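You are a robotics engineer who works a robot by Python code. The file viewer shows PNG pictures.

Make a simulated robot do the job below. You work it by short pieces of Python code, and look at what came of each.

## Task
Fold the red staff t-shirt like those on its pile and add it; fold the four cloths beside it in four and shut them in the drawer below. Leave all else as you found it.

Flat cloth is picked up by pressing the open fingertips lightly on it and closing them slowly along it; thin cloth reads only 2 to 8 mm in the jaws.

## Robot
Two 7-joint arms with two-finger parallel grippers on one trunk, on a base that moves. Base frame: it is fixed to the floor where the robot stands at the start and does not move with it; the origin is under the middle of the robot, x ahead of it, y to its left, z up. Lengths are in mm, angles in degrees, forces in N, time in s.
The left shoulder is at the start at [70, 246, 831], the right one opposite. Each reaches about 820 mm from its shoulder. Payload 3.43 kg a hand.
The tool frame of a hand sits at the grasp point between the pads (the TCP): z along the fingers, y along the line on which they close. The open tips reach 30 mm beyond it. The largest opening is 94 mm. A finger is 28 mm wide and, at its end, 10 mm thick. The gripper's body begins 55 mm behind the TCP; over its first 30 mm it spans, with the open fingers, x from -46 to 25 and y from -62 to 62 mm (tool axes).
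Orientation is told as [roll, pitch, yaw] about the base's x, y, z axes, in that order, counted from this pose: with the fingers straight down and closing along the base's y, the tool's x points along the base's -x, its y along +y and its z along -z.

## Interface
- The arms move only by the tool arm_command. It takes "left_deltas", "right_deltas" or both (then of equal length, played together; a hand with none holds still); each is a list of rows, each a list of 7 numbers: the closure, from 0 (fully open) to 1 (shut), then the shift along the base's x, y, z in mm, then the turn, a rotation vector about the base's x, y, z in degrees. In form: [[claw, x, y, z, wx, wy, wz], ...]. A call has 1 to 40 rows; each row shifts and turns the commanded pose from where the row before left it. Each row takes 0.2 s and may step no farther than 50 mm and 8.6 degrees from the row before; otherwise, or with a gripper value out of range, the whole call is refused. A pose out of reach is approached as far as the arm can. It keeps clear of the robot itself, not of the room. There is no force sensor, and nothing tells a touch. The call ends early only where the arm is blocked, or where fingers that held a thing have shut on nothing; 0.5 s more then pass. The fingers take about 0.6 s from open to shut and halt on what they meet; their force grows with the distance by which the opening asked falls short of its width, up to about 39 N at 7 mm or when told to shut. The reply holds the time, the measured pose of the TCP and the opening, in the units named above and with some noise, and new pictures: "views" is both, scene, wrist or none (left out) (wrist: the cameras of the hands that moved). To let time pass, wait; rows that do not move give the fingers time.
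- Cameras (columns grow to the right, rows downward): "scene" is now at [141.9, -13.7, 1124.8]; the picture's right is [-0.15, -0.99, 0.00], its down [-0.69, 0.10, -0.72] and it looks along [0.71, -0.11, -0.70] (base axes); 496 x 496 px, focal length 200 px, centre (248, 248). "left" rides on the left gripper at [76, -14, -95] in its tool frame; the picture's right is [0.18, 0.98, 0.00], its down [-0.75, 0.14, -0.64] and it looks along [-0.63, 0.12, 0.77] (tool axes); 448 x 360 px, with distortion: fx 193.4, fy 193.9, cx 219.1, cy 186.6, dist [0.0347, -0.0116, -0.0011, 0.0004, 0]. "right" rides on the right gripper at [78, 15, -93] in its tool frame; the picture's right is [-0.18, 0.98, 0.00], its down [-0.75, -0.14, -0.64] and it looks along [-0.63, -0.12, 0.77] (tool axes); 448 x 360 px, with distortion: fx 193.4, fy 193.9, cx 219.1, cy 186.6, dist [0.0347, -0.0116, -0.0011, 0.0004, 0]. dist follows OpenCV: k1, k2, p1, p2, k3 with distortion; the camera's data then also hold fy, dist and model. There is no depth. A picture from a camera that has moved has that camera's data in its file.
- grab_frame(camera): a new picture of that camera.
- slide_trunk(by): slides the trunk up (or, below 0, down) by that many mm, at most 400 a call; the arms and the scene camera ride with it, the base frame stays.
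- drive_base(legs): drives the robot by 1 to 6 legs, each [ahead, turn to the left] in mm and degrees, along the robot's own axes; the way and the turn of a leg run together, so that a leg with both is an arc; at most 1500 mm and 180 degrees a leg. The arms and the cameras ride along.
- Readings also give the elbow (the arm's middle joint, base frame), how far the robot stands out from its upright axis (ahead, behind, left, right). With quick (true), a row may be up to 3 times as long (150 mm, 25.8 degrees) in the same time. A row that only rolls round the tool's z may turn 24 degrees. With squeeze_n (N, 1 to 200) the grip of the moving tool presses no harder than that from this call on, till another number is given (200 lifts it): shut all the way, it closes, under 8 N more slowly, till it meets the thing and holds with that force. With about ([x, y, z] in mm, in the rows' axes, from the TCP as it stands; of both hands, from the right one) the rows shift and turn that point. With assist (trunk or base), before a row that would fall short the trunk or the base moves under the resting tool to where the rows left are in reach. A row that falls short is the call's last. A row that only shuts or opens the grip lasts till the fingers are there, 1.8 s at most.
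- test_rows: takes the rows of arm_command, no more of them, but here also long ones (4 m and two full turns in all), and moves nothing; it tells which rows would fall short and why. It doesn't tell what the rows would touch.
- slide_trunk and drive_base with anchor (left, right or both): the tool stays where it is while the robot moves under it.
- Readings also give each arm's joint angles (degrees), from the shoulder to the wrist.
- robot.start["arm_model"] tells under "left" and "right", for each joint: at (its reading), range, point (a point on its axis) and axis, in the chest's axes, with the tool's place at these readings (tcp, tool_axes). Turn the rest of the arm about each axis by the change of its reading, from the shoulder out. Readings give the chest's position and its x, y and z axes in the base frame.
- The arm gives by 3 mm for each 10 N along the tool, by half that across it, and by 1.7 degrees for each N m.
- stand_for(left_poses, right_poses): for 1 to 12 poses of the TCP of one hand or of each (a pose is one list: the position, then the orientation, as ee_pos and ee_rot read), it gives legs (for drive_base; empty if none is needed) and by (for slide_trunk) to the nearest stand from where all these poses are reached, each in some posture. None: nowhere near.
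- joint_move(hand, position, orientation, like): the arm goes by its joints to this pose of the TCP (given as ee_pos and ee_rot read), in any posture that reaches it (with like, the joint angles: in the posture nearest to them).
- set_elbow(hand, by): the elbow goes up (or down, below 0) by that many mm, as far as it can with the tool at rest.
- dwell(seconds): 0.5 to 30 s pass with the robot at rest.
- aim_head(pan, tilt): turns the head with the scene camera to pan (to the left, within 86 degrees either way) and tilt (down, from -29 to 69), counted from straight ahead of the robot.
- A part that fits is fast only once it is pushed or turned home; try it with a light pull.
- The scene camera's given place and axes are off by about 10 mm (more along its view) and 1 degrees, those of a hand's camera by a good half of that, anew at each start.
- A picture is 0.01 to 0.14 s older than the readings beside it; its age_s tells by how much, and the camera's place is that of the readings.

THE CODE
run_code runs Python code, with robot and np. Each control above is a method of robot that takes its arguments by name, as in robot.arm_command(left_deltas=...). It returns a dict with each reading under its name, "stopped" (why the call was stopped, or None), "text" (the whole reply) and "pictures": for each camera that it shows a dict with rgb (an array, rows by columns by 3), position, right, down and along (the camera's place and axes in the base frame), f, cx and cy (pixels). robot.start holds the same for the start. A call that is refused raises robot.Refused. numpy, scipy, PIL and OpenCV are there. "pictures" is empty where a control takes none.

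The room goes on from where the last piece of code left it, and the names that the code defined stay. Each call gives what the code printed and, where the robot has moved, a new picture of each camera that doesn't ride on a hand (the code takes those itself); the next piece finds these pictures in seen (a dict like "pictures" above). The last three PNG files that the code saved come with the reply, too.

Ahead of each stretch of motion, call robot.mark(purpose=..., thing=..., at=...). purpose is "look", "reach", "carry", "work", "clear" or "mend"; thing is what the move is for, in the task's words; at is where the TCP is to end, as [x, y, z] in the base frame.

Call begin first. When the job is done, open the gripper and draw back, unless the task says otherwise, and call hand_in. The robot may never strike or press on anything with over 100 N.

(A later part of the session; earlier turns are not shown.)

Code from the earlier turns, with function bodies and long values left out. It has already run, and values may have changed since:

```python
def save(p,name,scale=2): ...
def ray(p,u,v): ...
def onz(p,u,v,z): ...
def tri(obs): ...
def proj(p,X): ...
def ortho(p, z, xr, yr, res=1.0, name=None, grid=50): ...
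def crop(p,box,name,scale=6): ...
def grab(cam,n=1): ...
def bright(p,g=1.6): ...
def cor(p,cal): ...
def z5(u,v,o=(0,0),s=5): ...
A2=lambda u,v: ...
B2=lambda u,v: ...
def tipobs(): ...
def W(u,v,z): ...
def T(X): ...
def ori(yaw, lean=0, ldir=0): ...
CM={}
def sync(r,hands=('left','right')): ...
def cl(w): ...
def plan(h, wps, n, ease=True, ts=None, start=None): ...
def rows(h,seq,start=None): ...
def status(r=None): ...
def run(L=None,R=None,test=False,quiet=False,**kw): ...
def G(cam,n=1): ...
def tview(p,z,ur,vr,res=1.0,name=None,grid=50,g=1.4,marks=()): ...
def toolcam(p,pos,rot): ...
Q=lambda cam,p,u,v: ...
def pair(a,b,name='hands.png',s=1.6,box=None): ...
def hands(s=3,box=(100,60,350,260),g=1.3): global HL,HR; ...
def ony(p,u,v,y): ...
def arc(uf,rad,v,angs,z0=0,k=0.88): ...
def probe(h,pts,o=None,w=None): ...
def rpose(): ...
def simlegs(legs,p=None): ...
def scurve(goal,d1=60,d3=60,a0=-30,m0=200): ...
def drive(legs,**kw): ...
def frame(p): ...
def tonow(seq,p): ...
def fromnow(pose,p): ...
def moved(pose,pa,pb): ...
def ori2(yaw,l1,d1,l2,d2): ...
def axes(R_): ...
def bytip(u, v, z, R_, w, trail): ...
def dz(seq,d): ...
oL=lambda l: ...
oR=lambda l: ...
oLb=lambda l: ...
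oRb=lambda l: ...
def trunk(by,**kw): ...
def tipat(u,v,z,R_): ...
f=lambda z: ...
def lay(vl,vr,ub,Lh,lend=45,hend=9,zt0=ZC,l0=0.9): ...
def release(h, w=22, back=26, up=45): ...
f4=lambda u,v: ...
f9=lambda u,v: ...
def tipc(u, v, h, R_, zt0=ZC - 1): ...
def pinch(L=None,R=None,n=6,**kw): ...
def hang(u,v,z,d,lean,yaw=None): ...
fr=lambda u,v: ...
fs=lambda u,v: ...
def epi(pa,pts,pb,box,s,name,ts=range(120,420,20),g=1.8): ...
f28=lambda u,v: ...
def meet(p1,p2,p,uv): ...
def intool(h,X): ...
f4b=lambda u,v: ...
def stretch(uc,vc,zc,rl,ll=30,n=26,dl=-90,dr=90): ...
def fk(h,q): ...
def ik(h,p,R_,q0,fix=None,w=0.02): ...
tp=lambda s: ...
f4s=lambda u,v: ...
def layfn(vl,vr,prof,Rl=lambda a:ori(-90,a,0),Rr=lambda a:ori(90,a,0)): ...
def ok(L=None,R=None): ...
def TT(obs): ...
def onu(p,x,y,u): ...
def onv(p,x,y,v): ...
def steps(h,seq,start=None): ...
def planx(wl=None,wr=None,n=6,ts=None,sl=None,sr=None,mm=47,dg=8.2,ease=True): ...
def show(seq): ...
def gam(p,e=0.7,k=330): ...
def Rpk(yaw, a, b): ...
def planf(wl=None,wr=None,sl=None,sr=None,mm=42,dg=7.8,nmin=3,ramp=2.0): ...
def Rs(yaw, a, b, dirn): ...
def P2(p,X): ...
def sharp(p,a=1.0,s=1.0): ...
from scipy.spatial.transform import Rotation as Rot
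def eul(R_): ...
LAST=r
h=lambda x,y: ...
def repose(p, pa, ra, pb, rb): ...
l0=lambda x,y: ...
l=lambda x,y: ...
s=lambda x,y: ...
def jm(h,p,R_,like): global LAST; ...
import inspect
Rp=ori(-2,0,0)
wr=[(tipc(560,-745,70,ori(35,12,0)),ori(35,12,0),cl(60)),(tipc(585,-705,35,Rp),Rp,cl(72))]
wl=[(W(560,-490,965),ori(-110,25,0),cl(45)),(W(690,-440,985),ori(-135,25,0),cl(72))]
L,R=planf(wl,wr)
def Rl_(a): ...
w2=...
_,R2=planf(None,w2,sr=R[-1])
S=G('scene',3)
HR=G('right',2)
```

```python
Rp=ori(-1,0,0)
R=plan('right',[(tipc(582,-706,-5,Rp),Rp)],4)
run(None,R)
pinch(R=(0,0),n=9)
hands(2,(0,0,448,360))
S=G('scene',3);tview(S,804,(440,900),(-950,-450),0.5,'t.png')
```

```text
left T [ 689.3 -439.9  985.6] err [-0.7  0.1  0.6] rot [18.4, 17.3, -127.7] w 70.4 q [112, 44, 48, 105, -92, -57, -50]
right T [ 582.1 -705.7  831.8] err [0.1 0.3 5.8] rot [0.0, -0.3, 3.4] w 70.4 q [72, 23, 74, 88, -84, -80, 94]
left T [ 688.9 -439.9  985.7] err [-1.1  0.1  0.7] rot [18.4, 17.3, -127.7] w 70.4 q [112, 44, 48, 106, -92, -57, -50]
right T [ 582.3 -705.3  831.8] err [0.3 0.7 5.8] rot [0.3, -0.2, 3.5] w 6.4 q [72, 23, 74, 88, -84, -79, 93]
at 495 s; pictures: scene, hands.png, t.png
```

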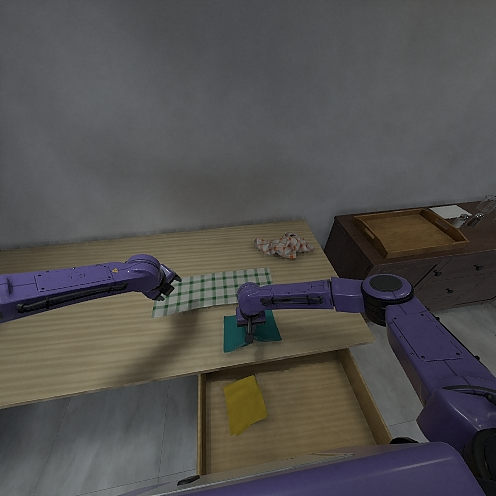

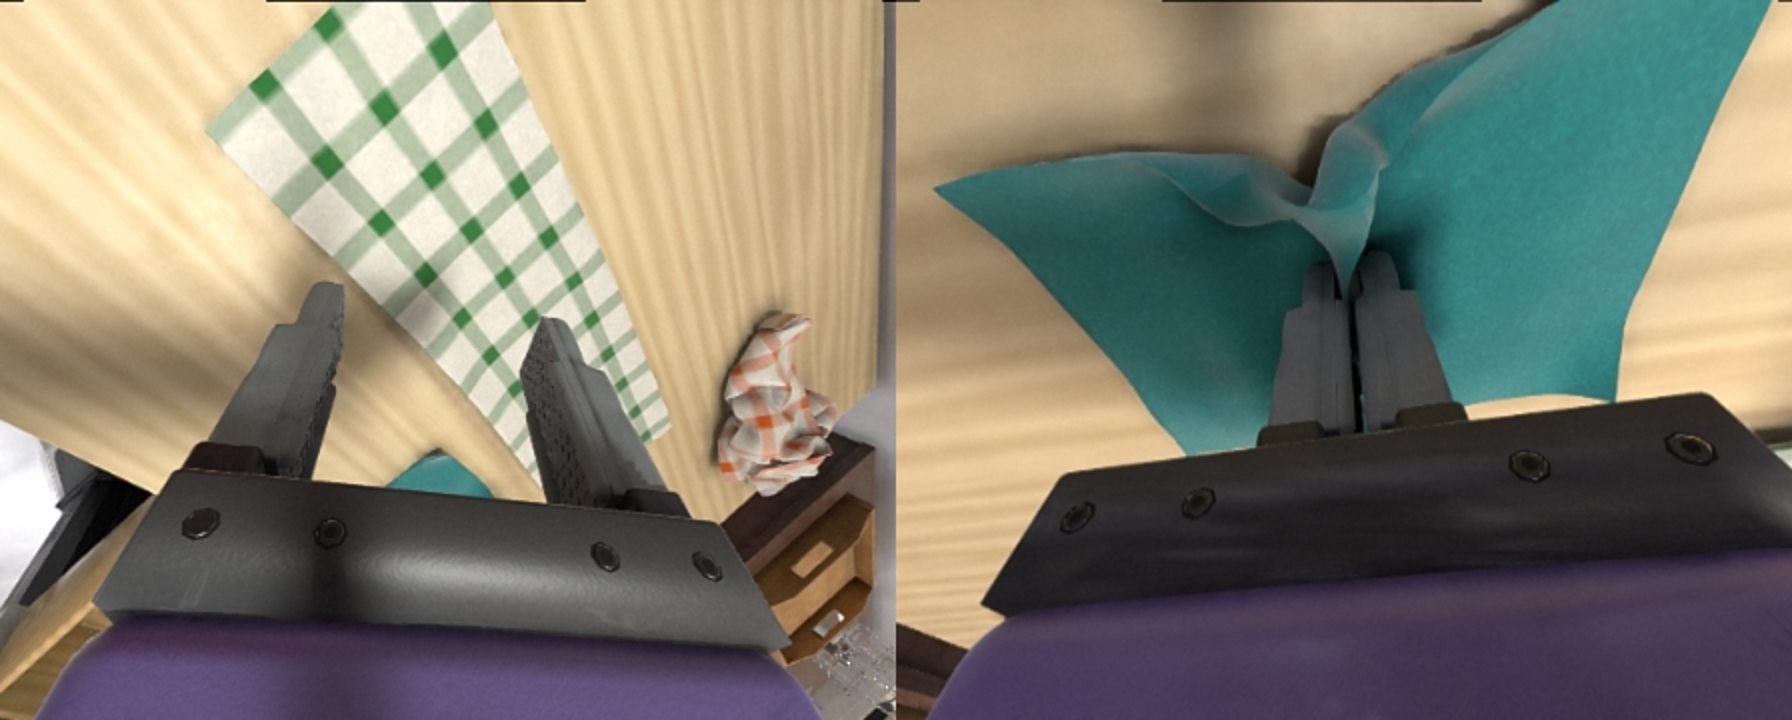

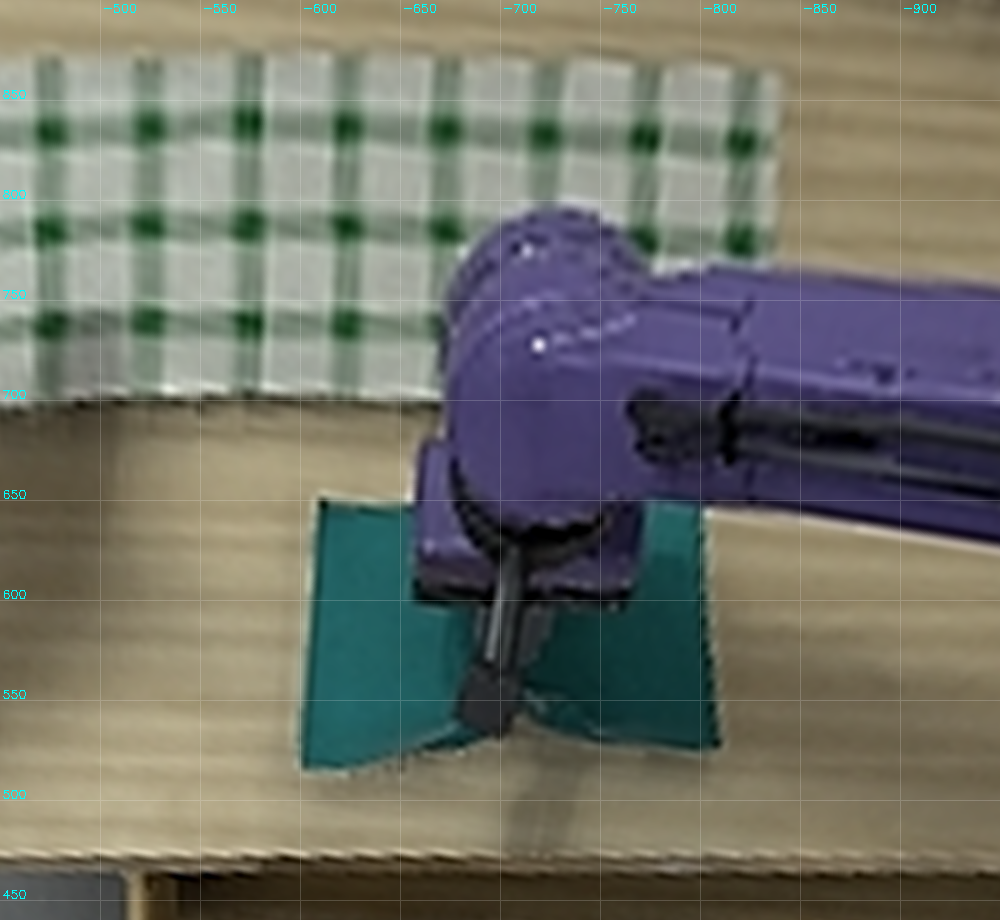

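```python
wr=[tipat(582,-706,802+50,Rp),tipat(570,-700,802+128,Rp)]
robot.mark(purpose='work',thing='teal cloth',at=[float(x) for x in wr[-1][0]])
_,R=planf(None,wr,mm=30)
run(None,R)
hands(2,(0,0,448,360))
S=G('scene',3);crop(S,(190,260,320,380),'s.png',7)
```

```text
left T [ 690.1 -440.1  985.1] err [ 0.1 -0.1  0.1] rot [18.3, 17.3, -127.8] w 70.4 q [112, 44, 48, 106, -92, -57, -50]
right T [ 569.7 -701.2  959.8] err [-0.3 -1.2 -0.2] rot [0.2, -0.1, 3.4] w 6.4 q [86, 28, 78, 103, -69, -92, 103]
at 498 s; pictures: scene, hands.png, s.png
```

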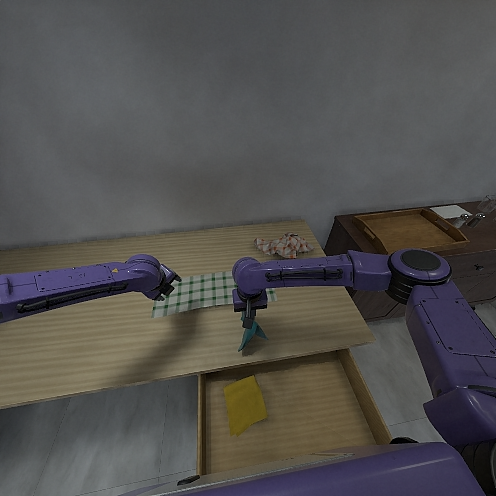

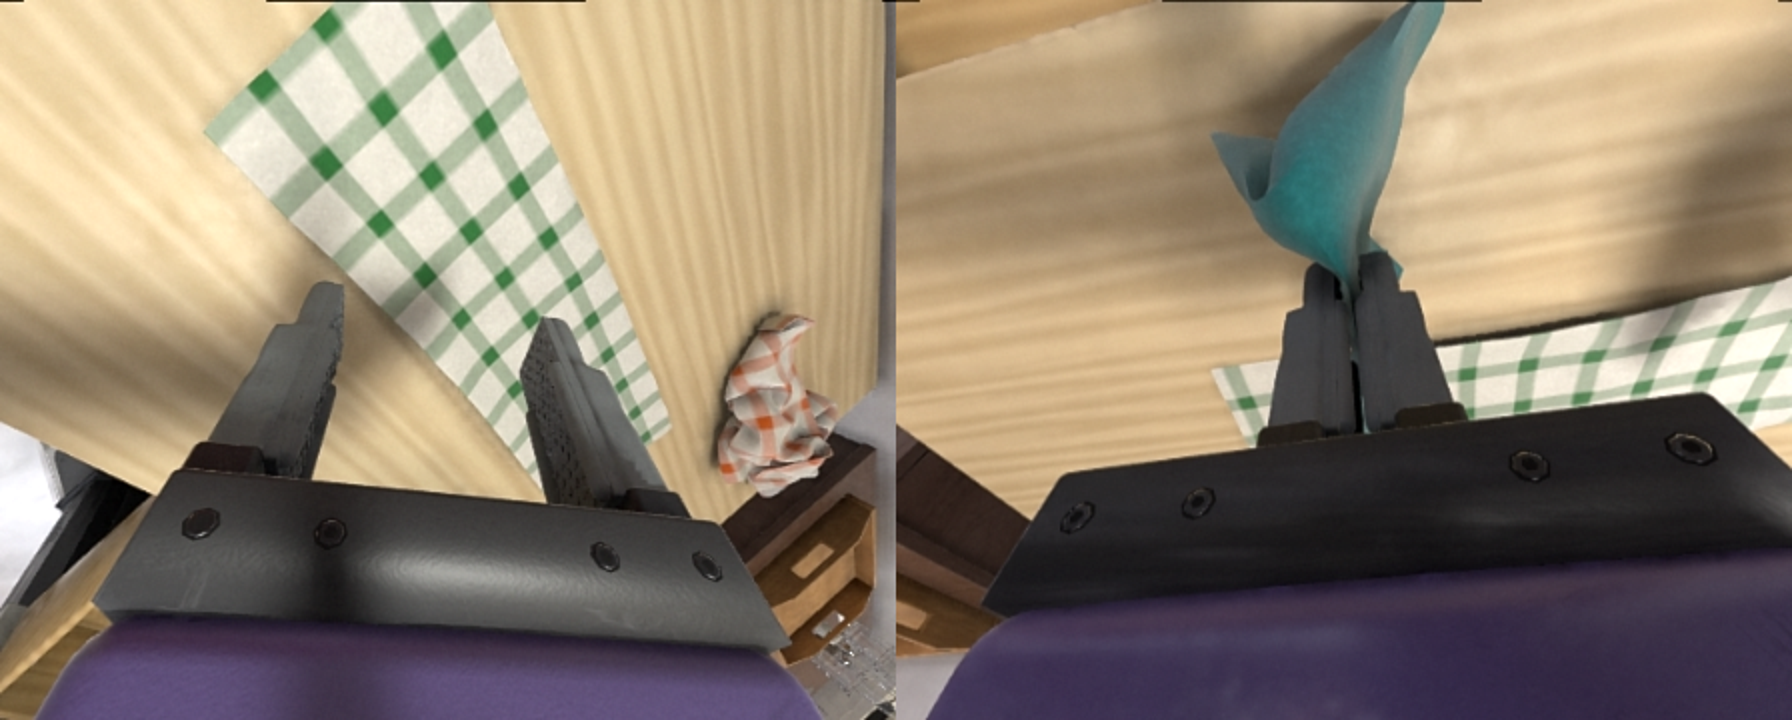

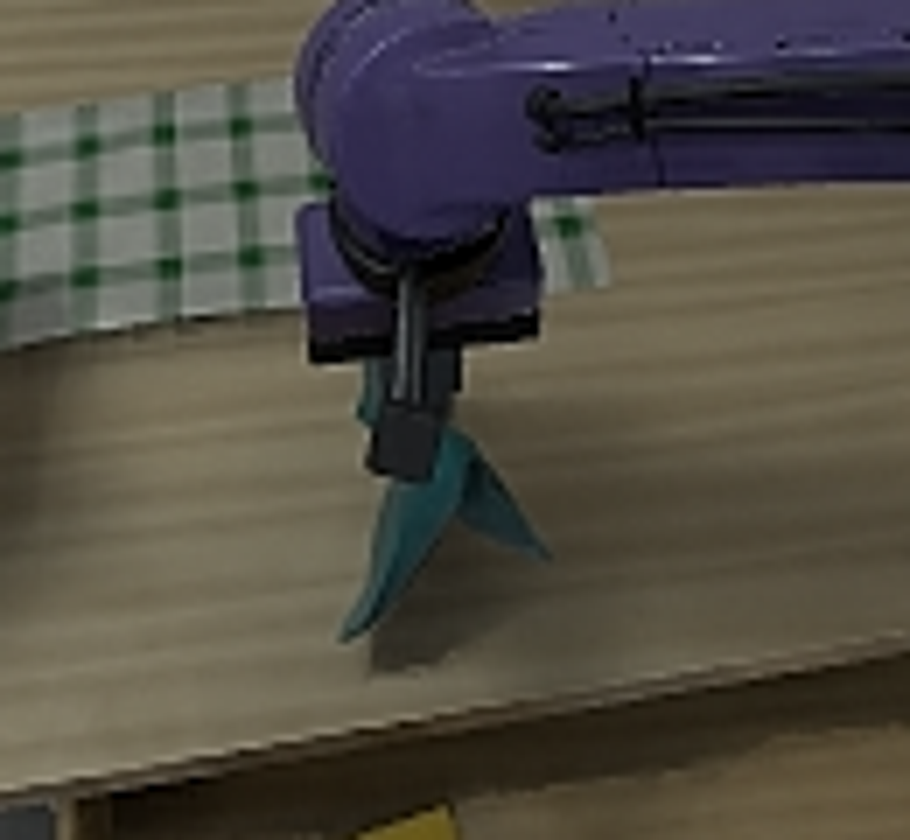

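```python
print(TT([(S,268.6,339.7),(HR,158.5,67)]))
print(TT([(S,238.9,351.4),(HR,274,-3)]))
for z in (815,825,835): print(z,onz(S,238.9,351.4,z))
crop(HR,(130,0,330,200),'r.png',5)
```

```text
(array([ 526.7, -760.7,  822.9]), ([0.4, 0.4],))
(array([ 498.6, -651.3,  846.6]), ([2.3, 2.3],))
815 [ 557.35380077 -611.47854619  815.        ]
825 [ 554.06815225 -611.7169389   825.        ]
835 [ 550.78250372 -611.95533162  835.        ]
at 498 s; pictures: r.png
```

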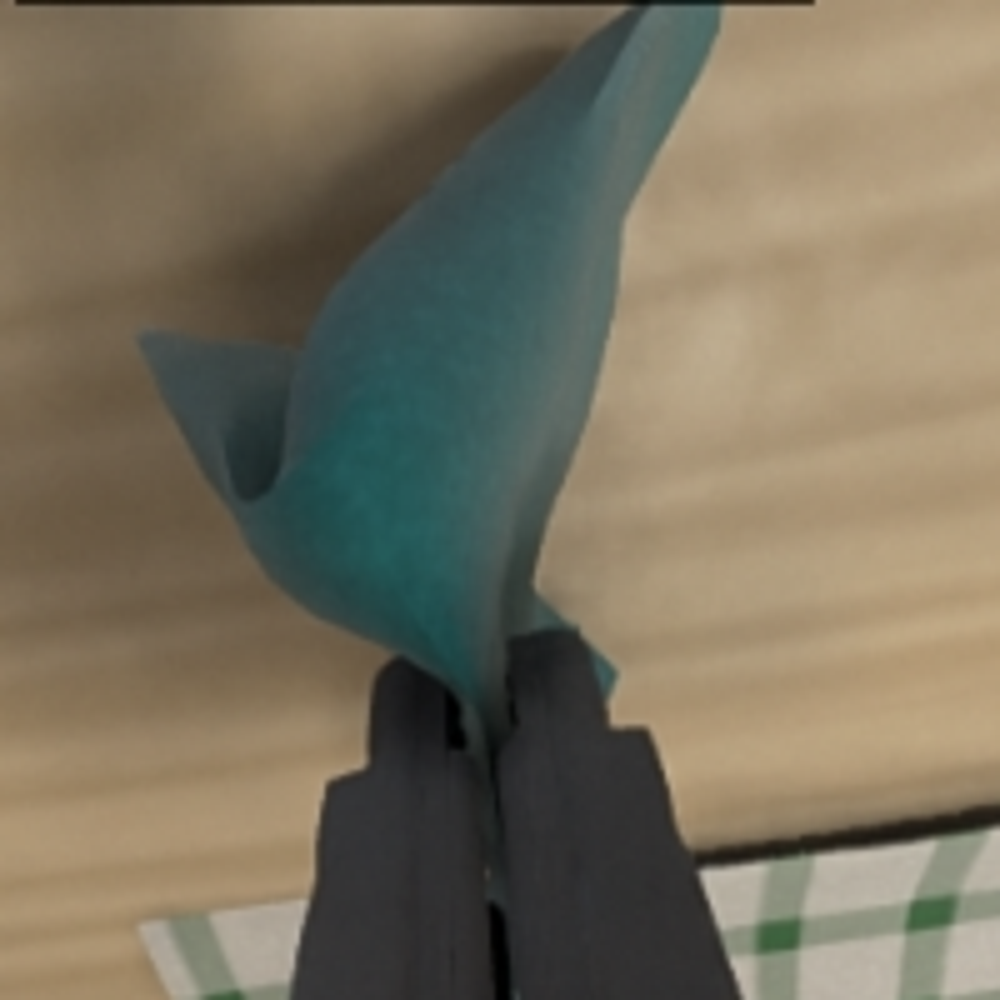

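```python
tview(S,670,(150,600),(-1080,-480),0.6,'t.png')
```

```text
at 498 s; pictures: t.png
```

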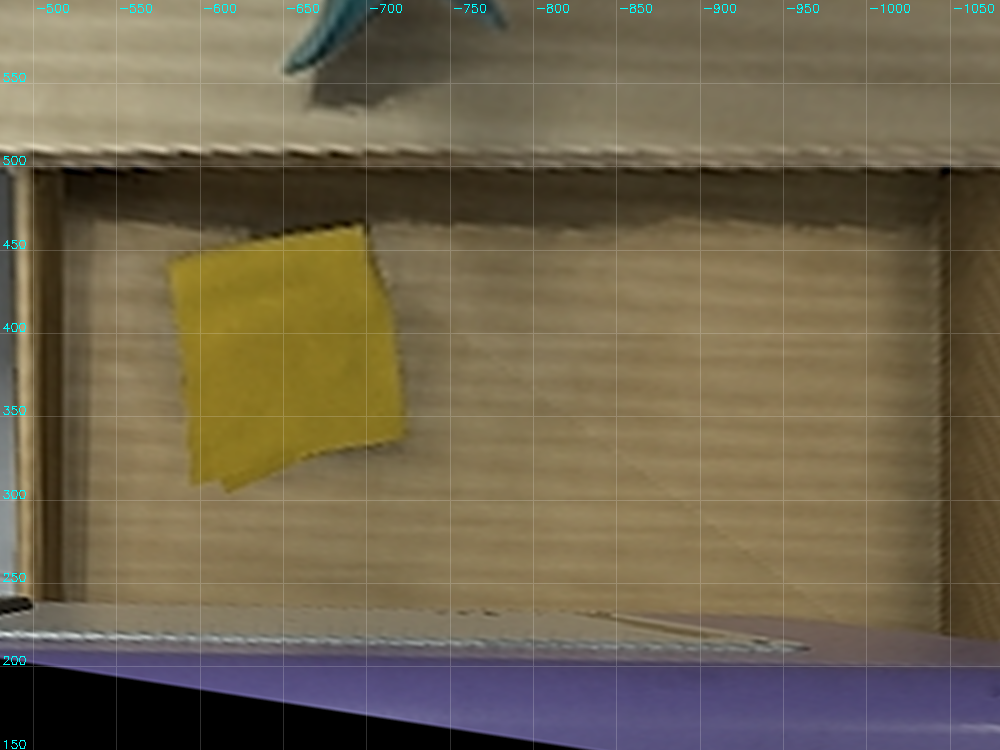

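```python
def Rl_(a): return ori(4,a,94)
zy=671
wr=[tipat(470,-655,935,ori(1,8,94)),tipat(385,-610,900,Rl_(18)),tipat(374,-588,zy+150,Rl_(26)),tipat(378,-590,zy+108,Rl_(30)),tipat(381,-618,zy+90,Rl_(34)),tipat(383,-648,zy+64,Rl_(38)),tipat(385,-673,zy+38,Rl_(42)),tipat(386,-688,zy+22,Rl_(44))]
_,R=planf(None,wr[:3]);_,R2=planf(None,wr[3:],sr=R[-1],mm=26)
print(ok(None,R+R2))
robot.mark(purpose='carry',thing='teal cloth',at=[float(x) for x in wr[-1][0]])
run(None,R)
hands(2,(0,0,448,360))
S=G('scene',3);crop(S,(180,320,310,450),'s.png',7)
```

```text
every row is in reach
True
left T [ 690.2 -440.1  984.9] err [ 0.2 -0.1 -0.1] rot [18.3, 17.3, -127.8] w 70.4 q [112, 44, 48, 106, -92, -57, -50]
right T [ 374.5 -601.7  847.8] err [-0.4 -0.6 -0.2] rot [25.8, 0.1, 8.6] w 6.4 q [61, 27, 70, 120, -117, -60, 115]
at 501 s; pictures: scene, hands.png, s.png
```

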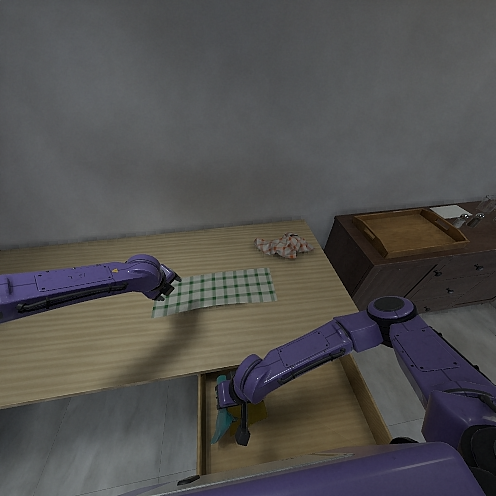

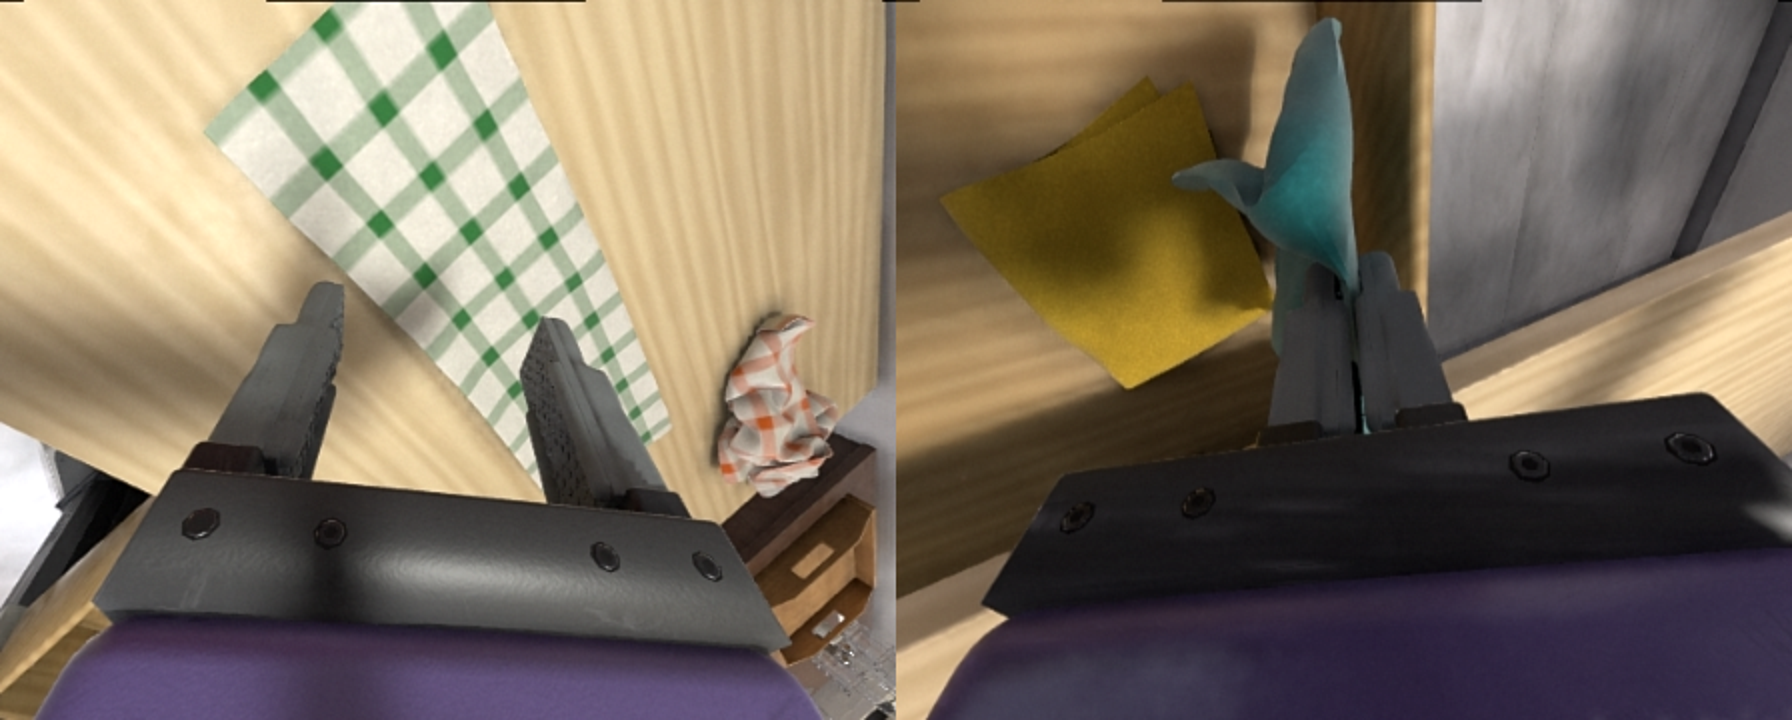

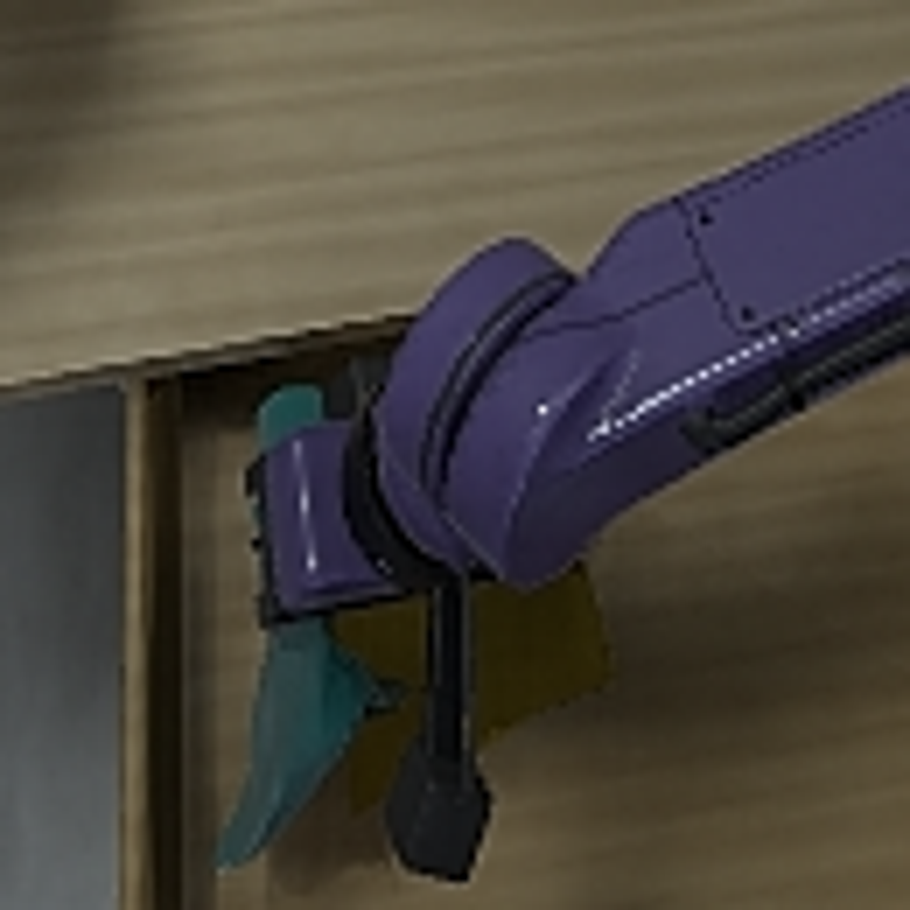

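```python
print(TT([(S,237.4,418.6),(HR,138.5,90)]))
print(TT([(S,211.7,444),(HR,218,9)]))
print(T(CM['right'][0]+30*axes(CM['right'][1])[:,2]))
```

```text
(array([ 343.9, -625.7,  715.4]), ([1.4, 1.4],))
(array([ 296.9, -545.1,  736.6]), ([0.1, 0.1],))
[ 374. -588.  821.]
at 501 s; pictures: none, as the robot has not moved
```

```python
wr=[tipat(360,-566,zy+108,Rl_(30)),tipat(368,-594,zy+92,Rl_(34)),tipat(379,-628,zy+68,Rl_(38)),tipat(388,-662,zy+42,Rl_(42)),tipat(393,-690,zy+22,Rl_(44))]
_,R=planf(None,wr,mm=24)
print(ok(None,R))
run(None,R)
hands(2,(0,0,448,360))
S=G('scene',3);crop(S,(180,320,310,450),'s.png',7)
```

```text
every row is in reach
True
left T [ 690.1 -440.2  985. ] err [ 0.1 -0.2  0. ] rot [18.3, 17.3, -127.8] w 70.4 q [112, 44, 48, 106, -92, -57, -50]
right T [ 394.4 -711.5  714.5] err [-0.1 -0.7 -0.1] rot [43.9, -0.2, 8.6] w 6.4 q [63, 35, 45, 98, -127, 4, 78]
at 503 s; pictures: scene, hands.png, s.png
```

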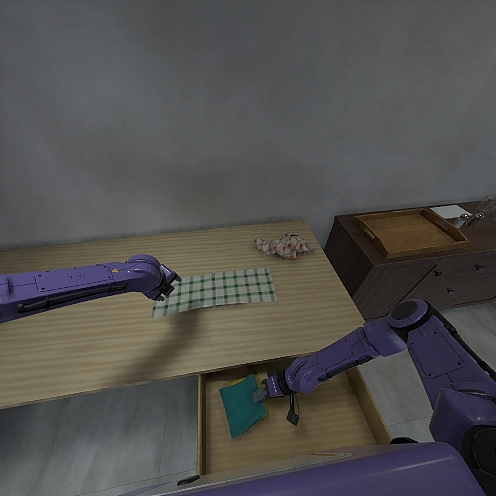

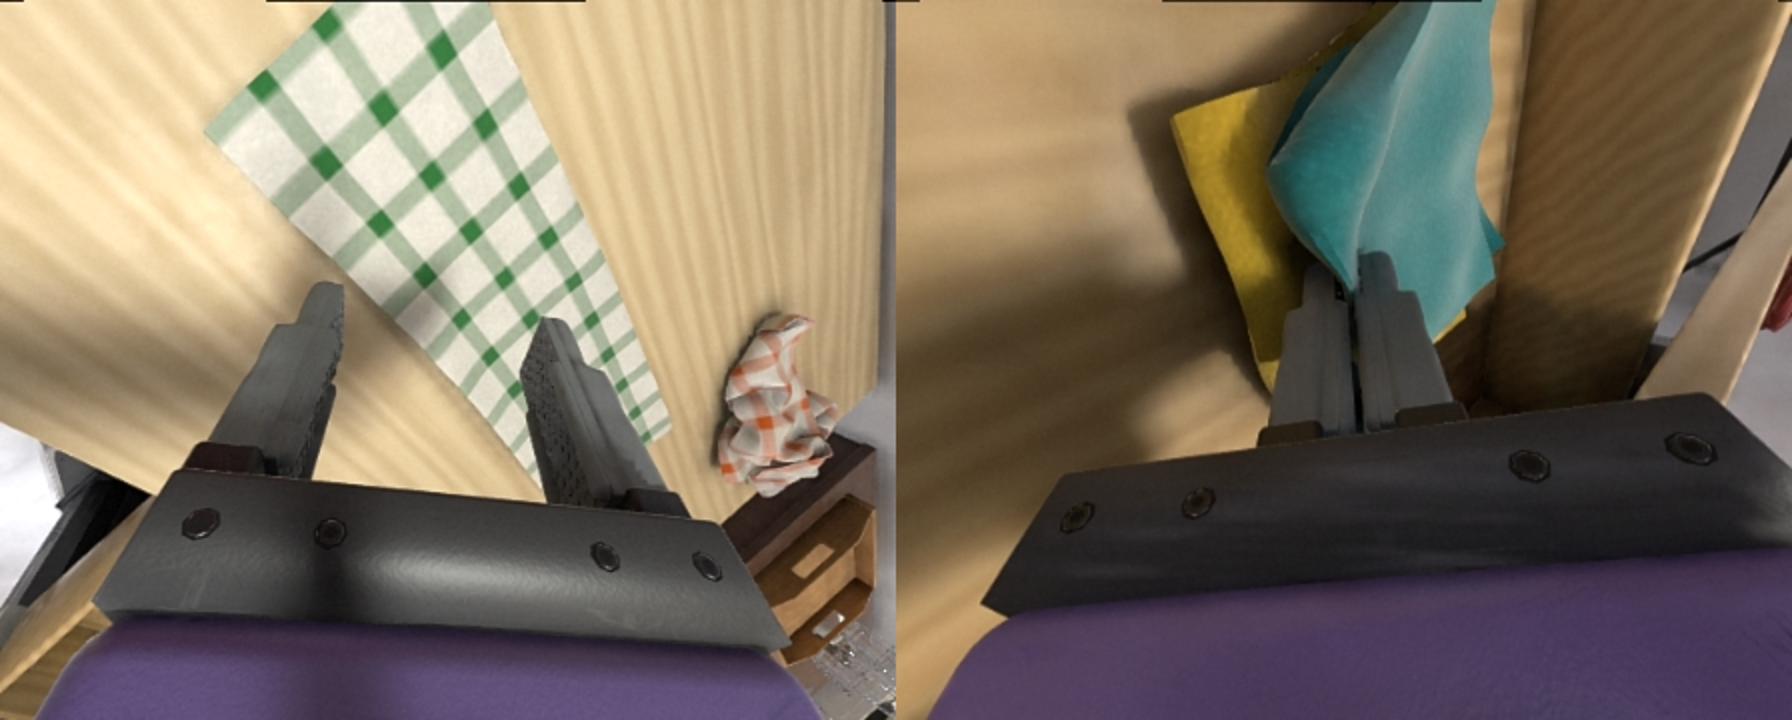

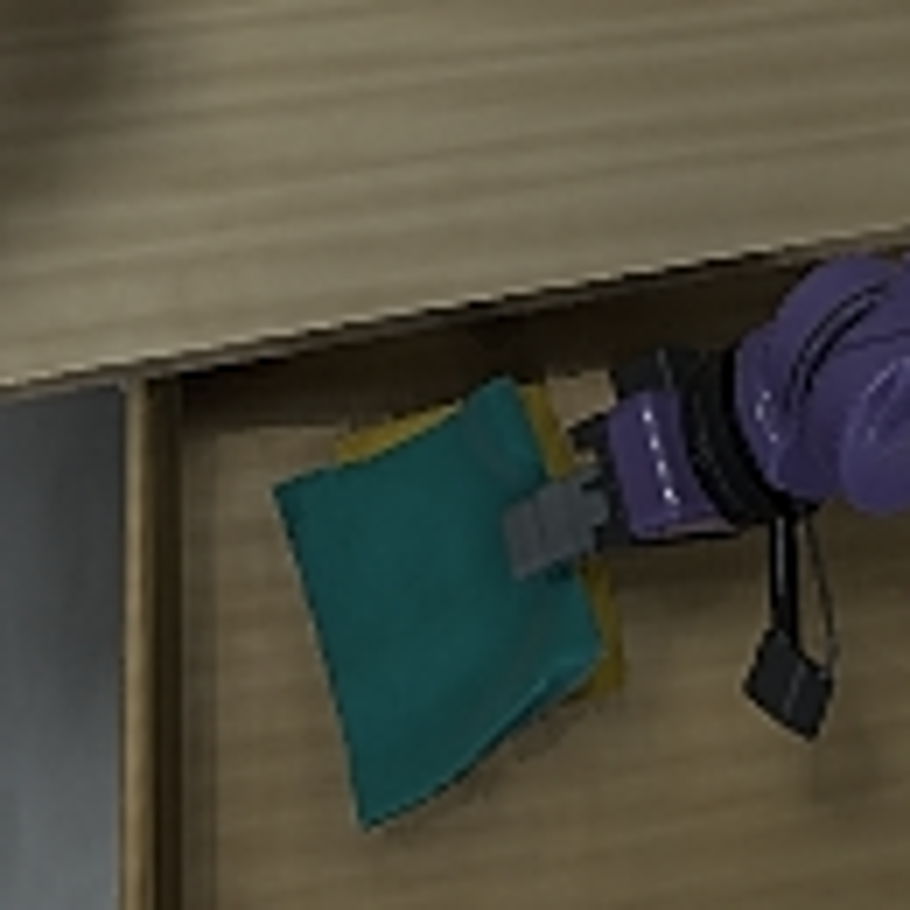

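```python
HR=G('right',3)
crop(bright(HR,1.6),(150,0,330,190),'r.png',5.5)
tview(S,685,(260,500),(-780,-520),0.26,'t.png',g=2.0)
```

```text
at 503 s; pictures: r.png, t.png
```

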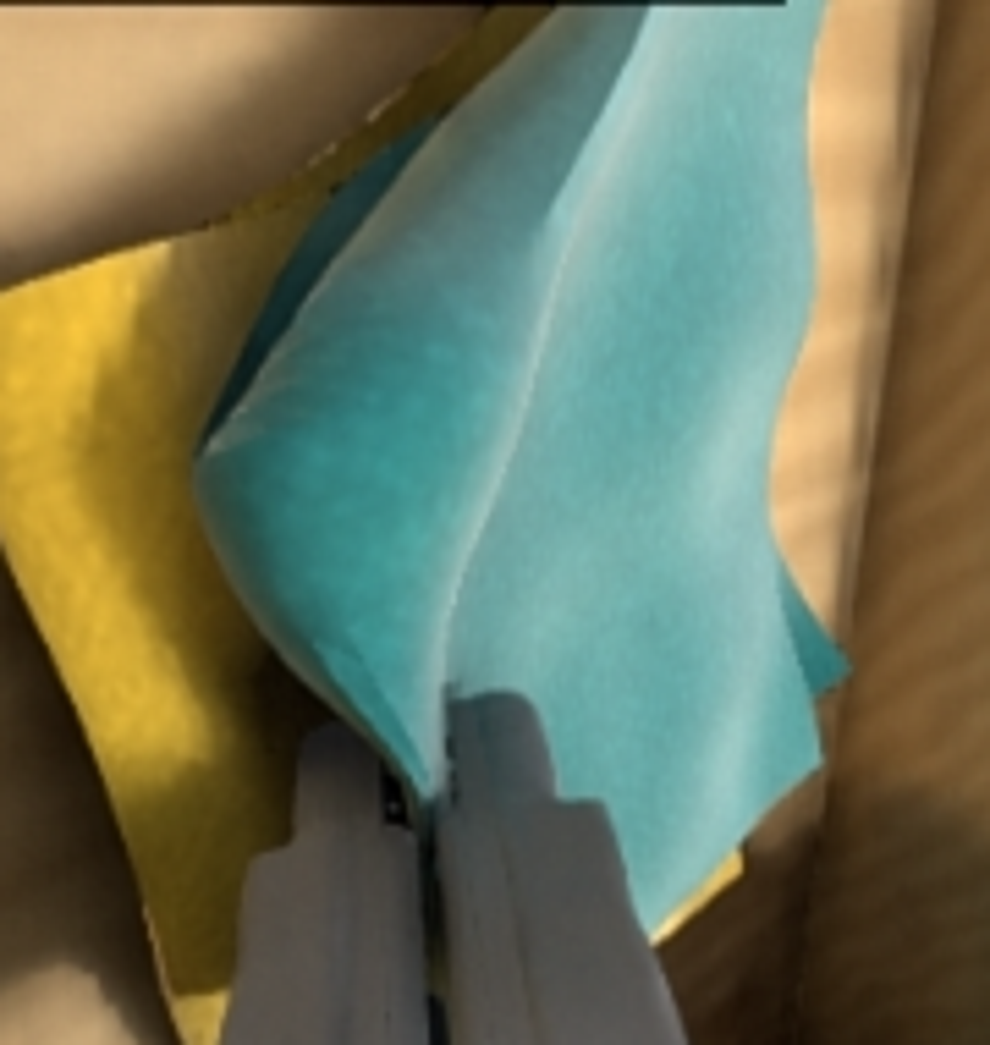

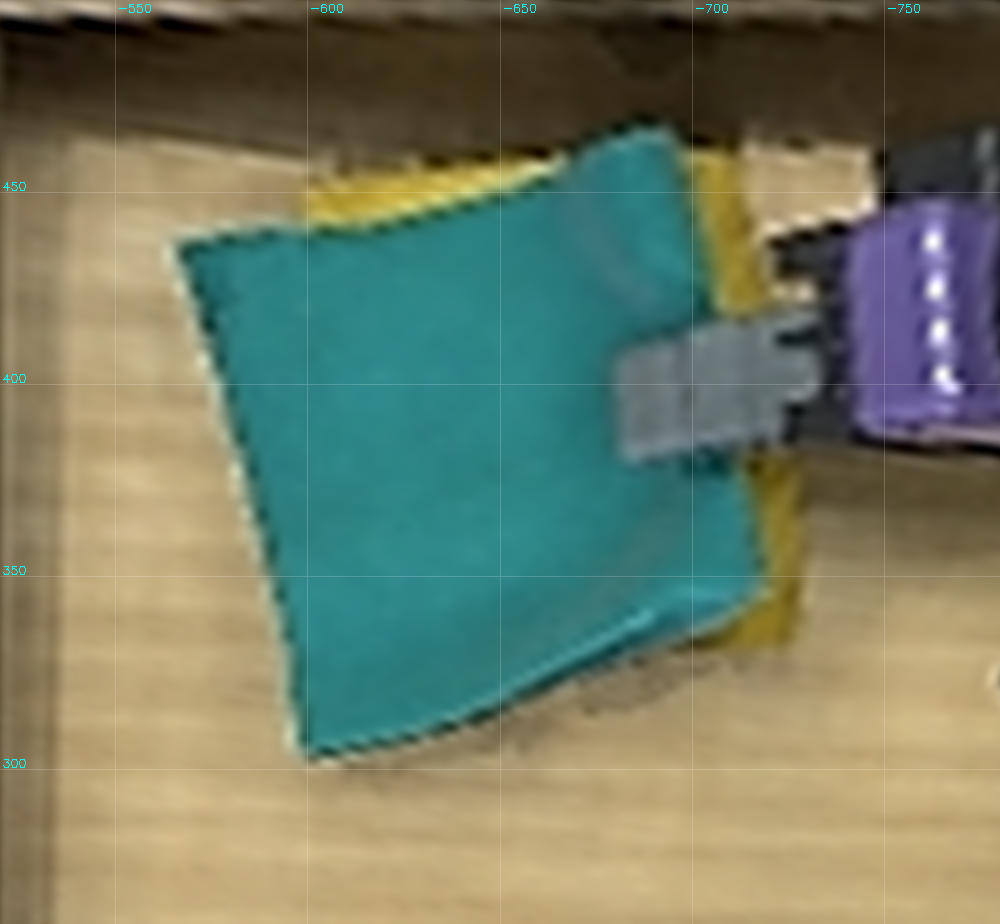

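```python
wr=release('right',24,32,70)
robot.mark(purpose='clear',thing='teal cloth',at=[float(x) for x in wr[-1][0]])
R=plan('right',wr,10,ts=[3,6,10])
print(ok(None,R))
run(None,R)
S=G('scene',3);HR=G('right',3)
crop(bright(HR,1.6),(100,0,380,240),'r.png',3.6)
tview(S,685,(260,500),(-780,-520),0.26,'t.png',g=2.0)
```

```text
every row is in reach
True
left T [ 690.  -440.1  984.9] err [-0.  -0.1 -0.1] rot [18.3, 17.3, -127.8] w 70.4 q [112, 44, 48, 106, -92, -57, -50]
right T [ 396.5 -751.2  791.5] err [-0.7 -1.1 -0.4] rot [43.7, -0.1, 8.6] w 24.3 q [82, 44, 33, 115, -124, 4, 78]
at 506 s; pictures: scene, r.png, t.png
```

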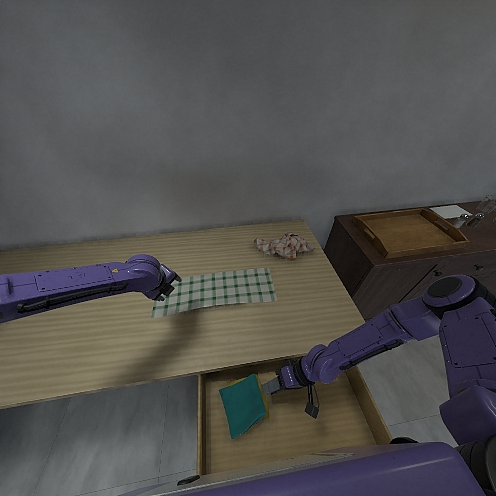

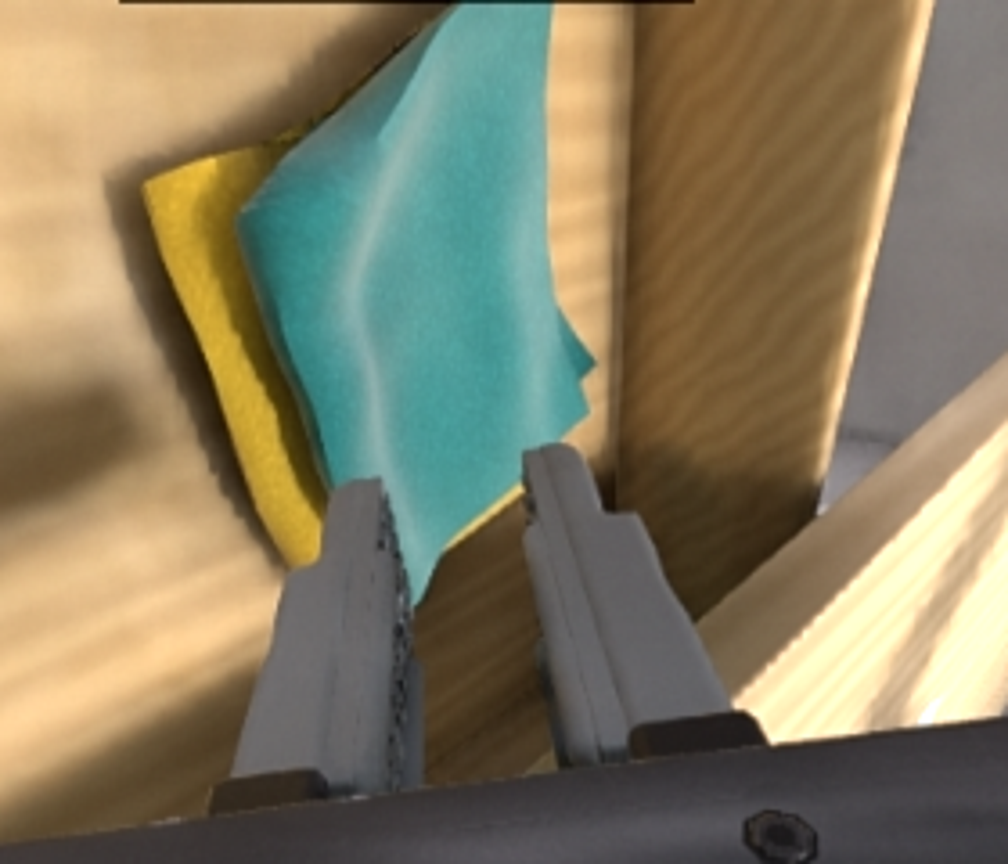

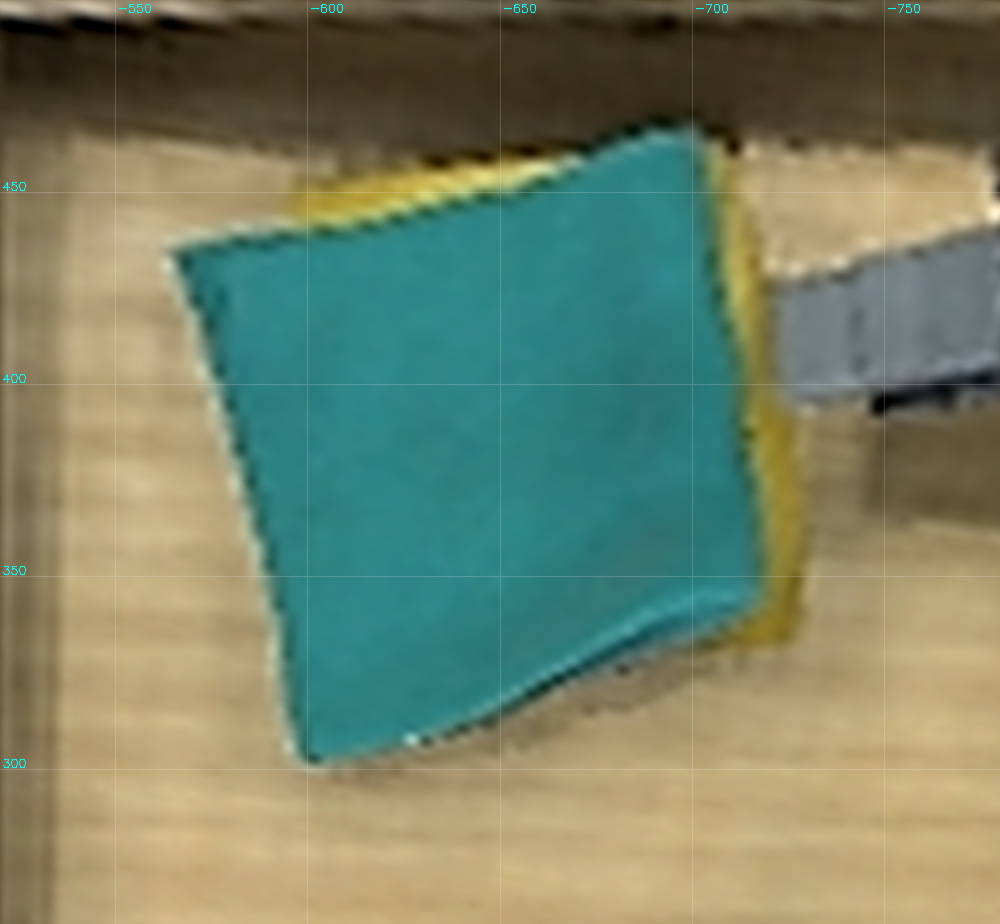

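```python
print(LAST['text'][:2500])
HL=G('left',3)
tview(S,804,(620,940),(-900,-260),0.6,'t.png')
tview(HL,804,(620,940),(-900,-260),0.6,'l.png',g=1.0)
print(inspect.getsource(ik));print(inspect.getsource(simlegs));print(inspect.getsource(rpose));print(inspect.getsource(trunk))
```

```text
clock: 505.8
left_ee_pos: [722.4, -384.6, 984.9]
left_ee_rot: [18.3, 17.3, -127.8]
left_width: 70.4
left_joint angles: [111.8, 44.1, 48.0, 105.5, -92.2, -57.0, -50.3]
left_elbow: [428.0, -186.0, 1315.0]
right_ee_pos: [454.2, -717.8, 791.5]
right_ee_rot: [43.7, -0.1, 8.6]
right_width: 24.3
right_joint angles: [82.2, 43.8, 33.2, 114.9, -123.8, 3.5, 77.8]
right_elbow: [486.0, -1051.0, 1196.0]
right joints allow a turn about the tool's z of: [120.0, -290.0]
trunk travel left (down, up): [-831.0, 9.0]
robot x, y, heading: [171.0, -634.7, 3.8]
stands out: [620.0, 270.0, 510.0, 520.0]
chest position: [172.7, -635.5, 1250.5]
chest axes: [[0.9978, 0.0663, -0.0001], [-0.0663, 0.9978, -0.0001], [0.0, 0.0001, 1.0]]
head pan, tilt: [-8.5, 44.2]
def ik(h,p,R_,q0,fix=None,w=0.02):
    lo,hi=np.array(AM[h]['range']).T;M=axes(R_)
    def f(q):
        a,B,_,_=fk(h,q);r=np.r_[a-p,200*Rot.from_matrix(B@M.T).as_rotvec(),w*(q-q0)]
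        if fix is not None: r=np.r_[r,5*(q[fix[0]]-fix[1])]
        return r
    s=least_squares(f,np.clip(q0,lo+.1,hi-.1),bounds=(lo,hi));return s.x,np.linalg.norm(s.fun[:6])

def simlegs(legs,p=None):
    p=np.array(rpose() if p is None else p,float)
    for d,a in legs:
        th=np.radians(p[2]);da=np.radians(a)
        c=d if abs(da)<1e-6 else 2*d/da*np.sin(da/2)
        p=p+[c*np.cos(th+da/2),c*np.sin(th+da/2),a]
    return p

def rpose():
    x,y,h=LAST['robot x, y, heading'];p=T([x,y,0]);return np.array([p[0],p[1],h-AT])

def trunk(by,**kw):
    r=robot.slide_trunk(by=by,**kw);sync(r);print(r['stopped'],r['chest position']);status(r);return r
at 506 s; pictures: t.png, l.png
```

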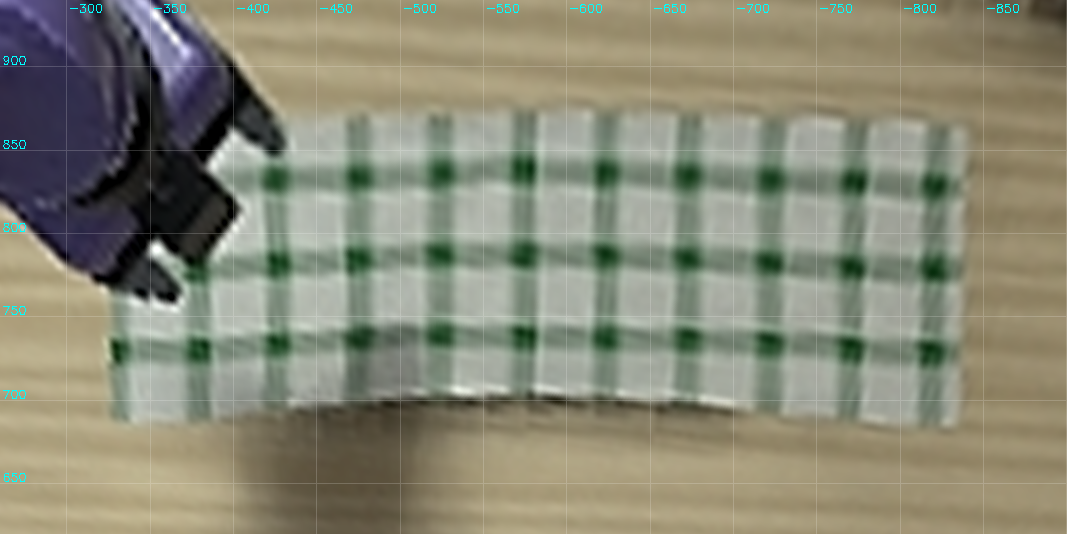

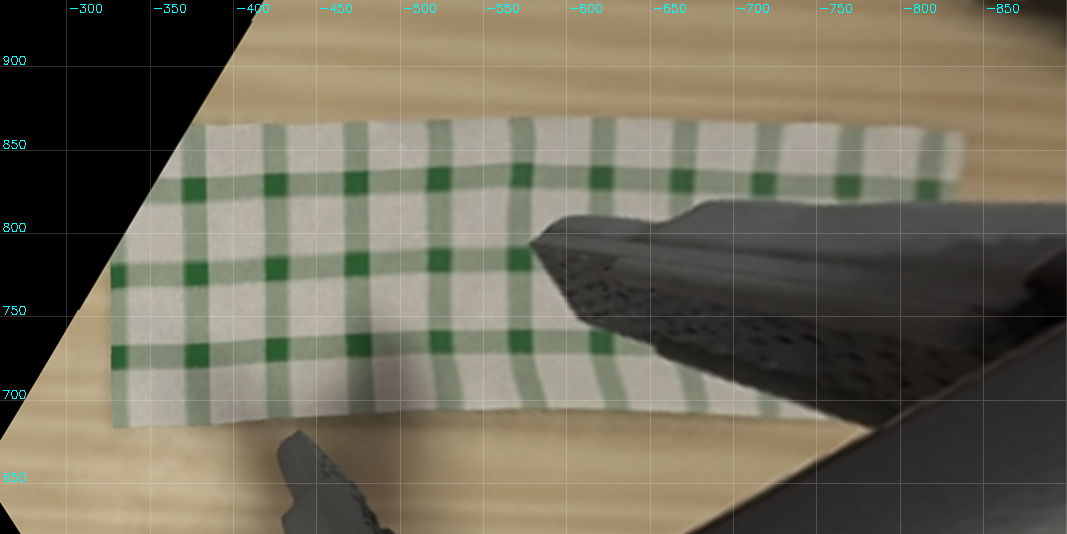

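```python
def mapst(st,dz=0):
    # pose seen from stand st -> the same arm pose from the present stand
    c=rpose();Q=Rot.from_euler('z',c[2]-st[2],degrees=True)
    def f(w):
        p=T(w[0])-[st[0],st[1],dz];p=Q.apply(p)+[c[0],c[1],0]
        return (W(*p),Q*w[1])+tuple(w[2:])
    return f
def tt(wl,wr,**k):
    L,R=planf(wl,wr,**k)
    a={'left_deltas':None}
    n=len(L);kk=int(np.ceil(n/40))
    t=robot.test_rows(left_deltas=rows('left',L[::-1][::kk][::-1]),right_deltas=rows('right',R[::-1][::kk][::-1]))
    return t['text'],n,kk
for a,dz in ((30,0),(26,0),(22,0),(22,-100),(18,-100),(15,-100)):
    m=mapst(rpose(),dz)
    RL=ori(-180,a,0);RR=ori(0,a,0)
    wl=[(W(720,-470,975),ori(-150,a,0),cl(72)),(tipc(800,-530,90,RL),RL),(tipc(846,-582,45,RL),RL),(tipc(846,-582,-5,RL),RL)]
    wr=[(W(420,-740,900),ori(2,25,60),cl(50)),(tipc(620,-650,80,RR),RR,cl(72)),(tipc(718,-582,45,RR),RR),(tipc(718,-582,-5,RR),RR)]
    print(a,dz,tt([m(w) for w in wl],[m(w) for w in wr]))
```

```text
30 0 ('left hand would fall short: row 15, 16 (row 15: the arm would meet the other arm; short by 4.0 mm and 0.0 degrees; another posture of the arm reaches the last pose; with assist the robot looks for a place from which the rows are in reach)', 16, 1)
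26 0 ('left hand would fall short: row 14, 15 (row 14: the arm would meet the other arm; short by 9.0 mm and 0.0 degrees; the last pose is in reach with the trunk moved by -50.0 mm; with assist the robot looks for a place from which the rows are in reach)', 16, 1)
22 0 ('left hand would fall short: row 14, 15 (row 14: the arm would meet the other arm; short by 21.0 mm and 0.0 degrees; the last pose is in reach with the trunk moved by -50.0 mm; with assist the robot looks for a place from which the rows are in reach)', 16, 1)
22 -100 ('right hand would fall short: row 5, 6, 7 (row 5: joint 4 at its end (1 is at the shoulder); short by 34.0 mm and 5.0 degrees; another posture of the arm reaches the last pose; with assist the robot looks for a place from which the rows are in reach)', 18, 1)
18 -100 ('right hand would fall short: row 5, 6 (row 5: joint 4 at its end (1 is at the shoulder); short by 34.0 mm and 5.0 degrees; another posture of the arm reaches the last pose; with assist the robot looks for a place from which the rows are in reach)', 18, 1)
15 -100 ('left hand would fall short: row 17, 18 (row 17: the arm is stretched; short by 28.0 mm and 0.0 degrees; the last pose is in reach with the trunk moved by -50.0 mm; with assist the robot looks for a place from which the rows are in reach)\nright hand would fall short: row 5, 6 (row 5: joint 4 at its end (1 is at the shoulder); short by 35.0 mm and 5.0 degrees; another posture of the arm reaches the last pose; with assist the robot looks for a place from which the rows are in reach)', 18, 1)
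at 506 s; pictures: scene
```

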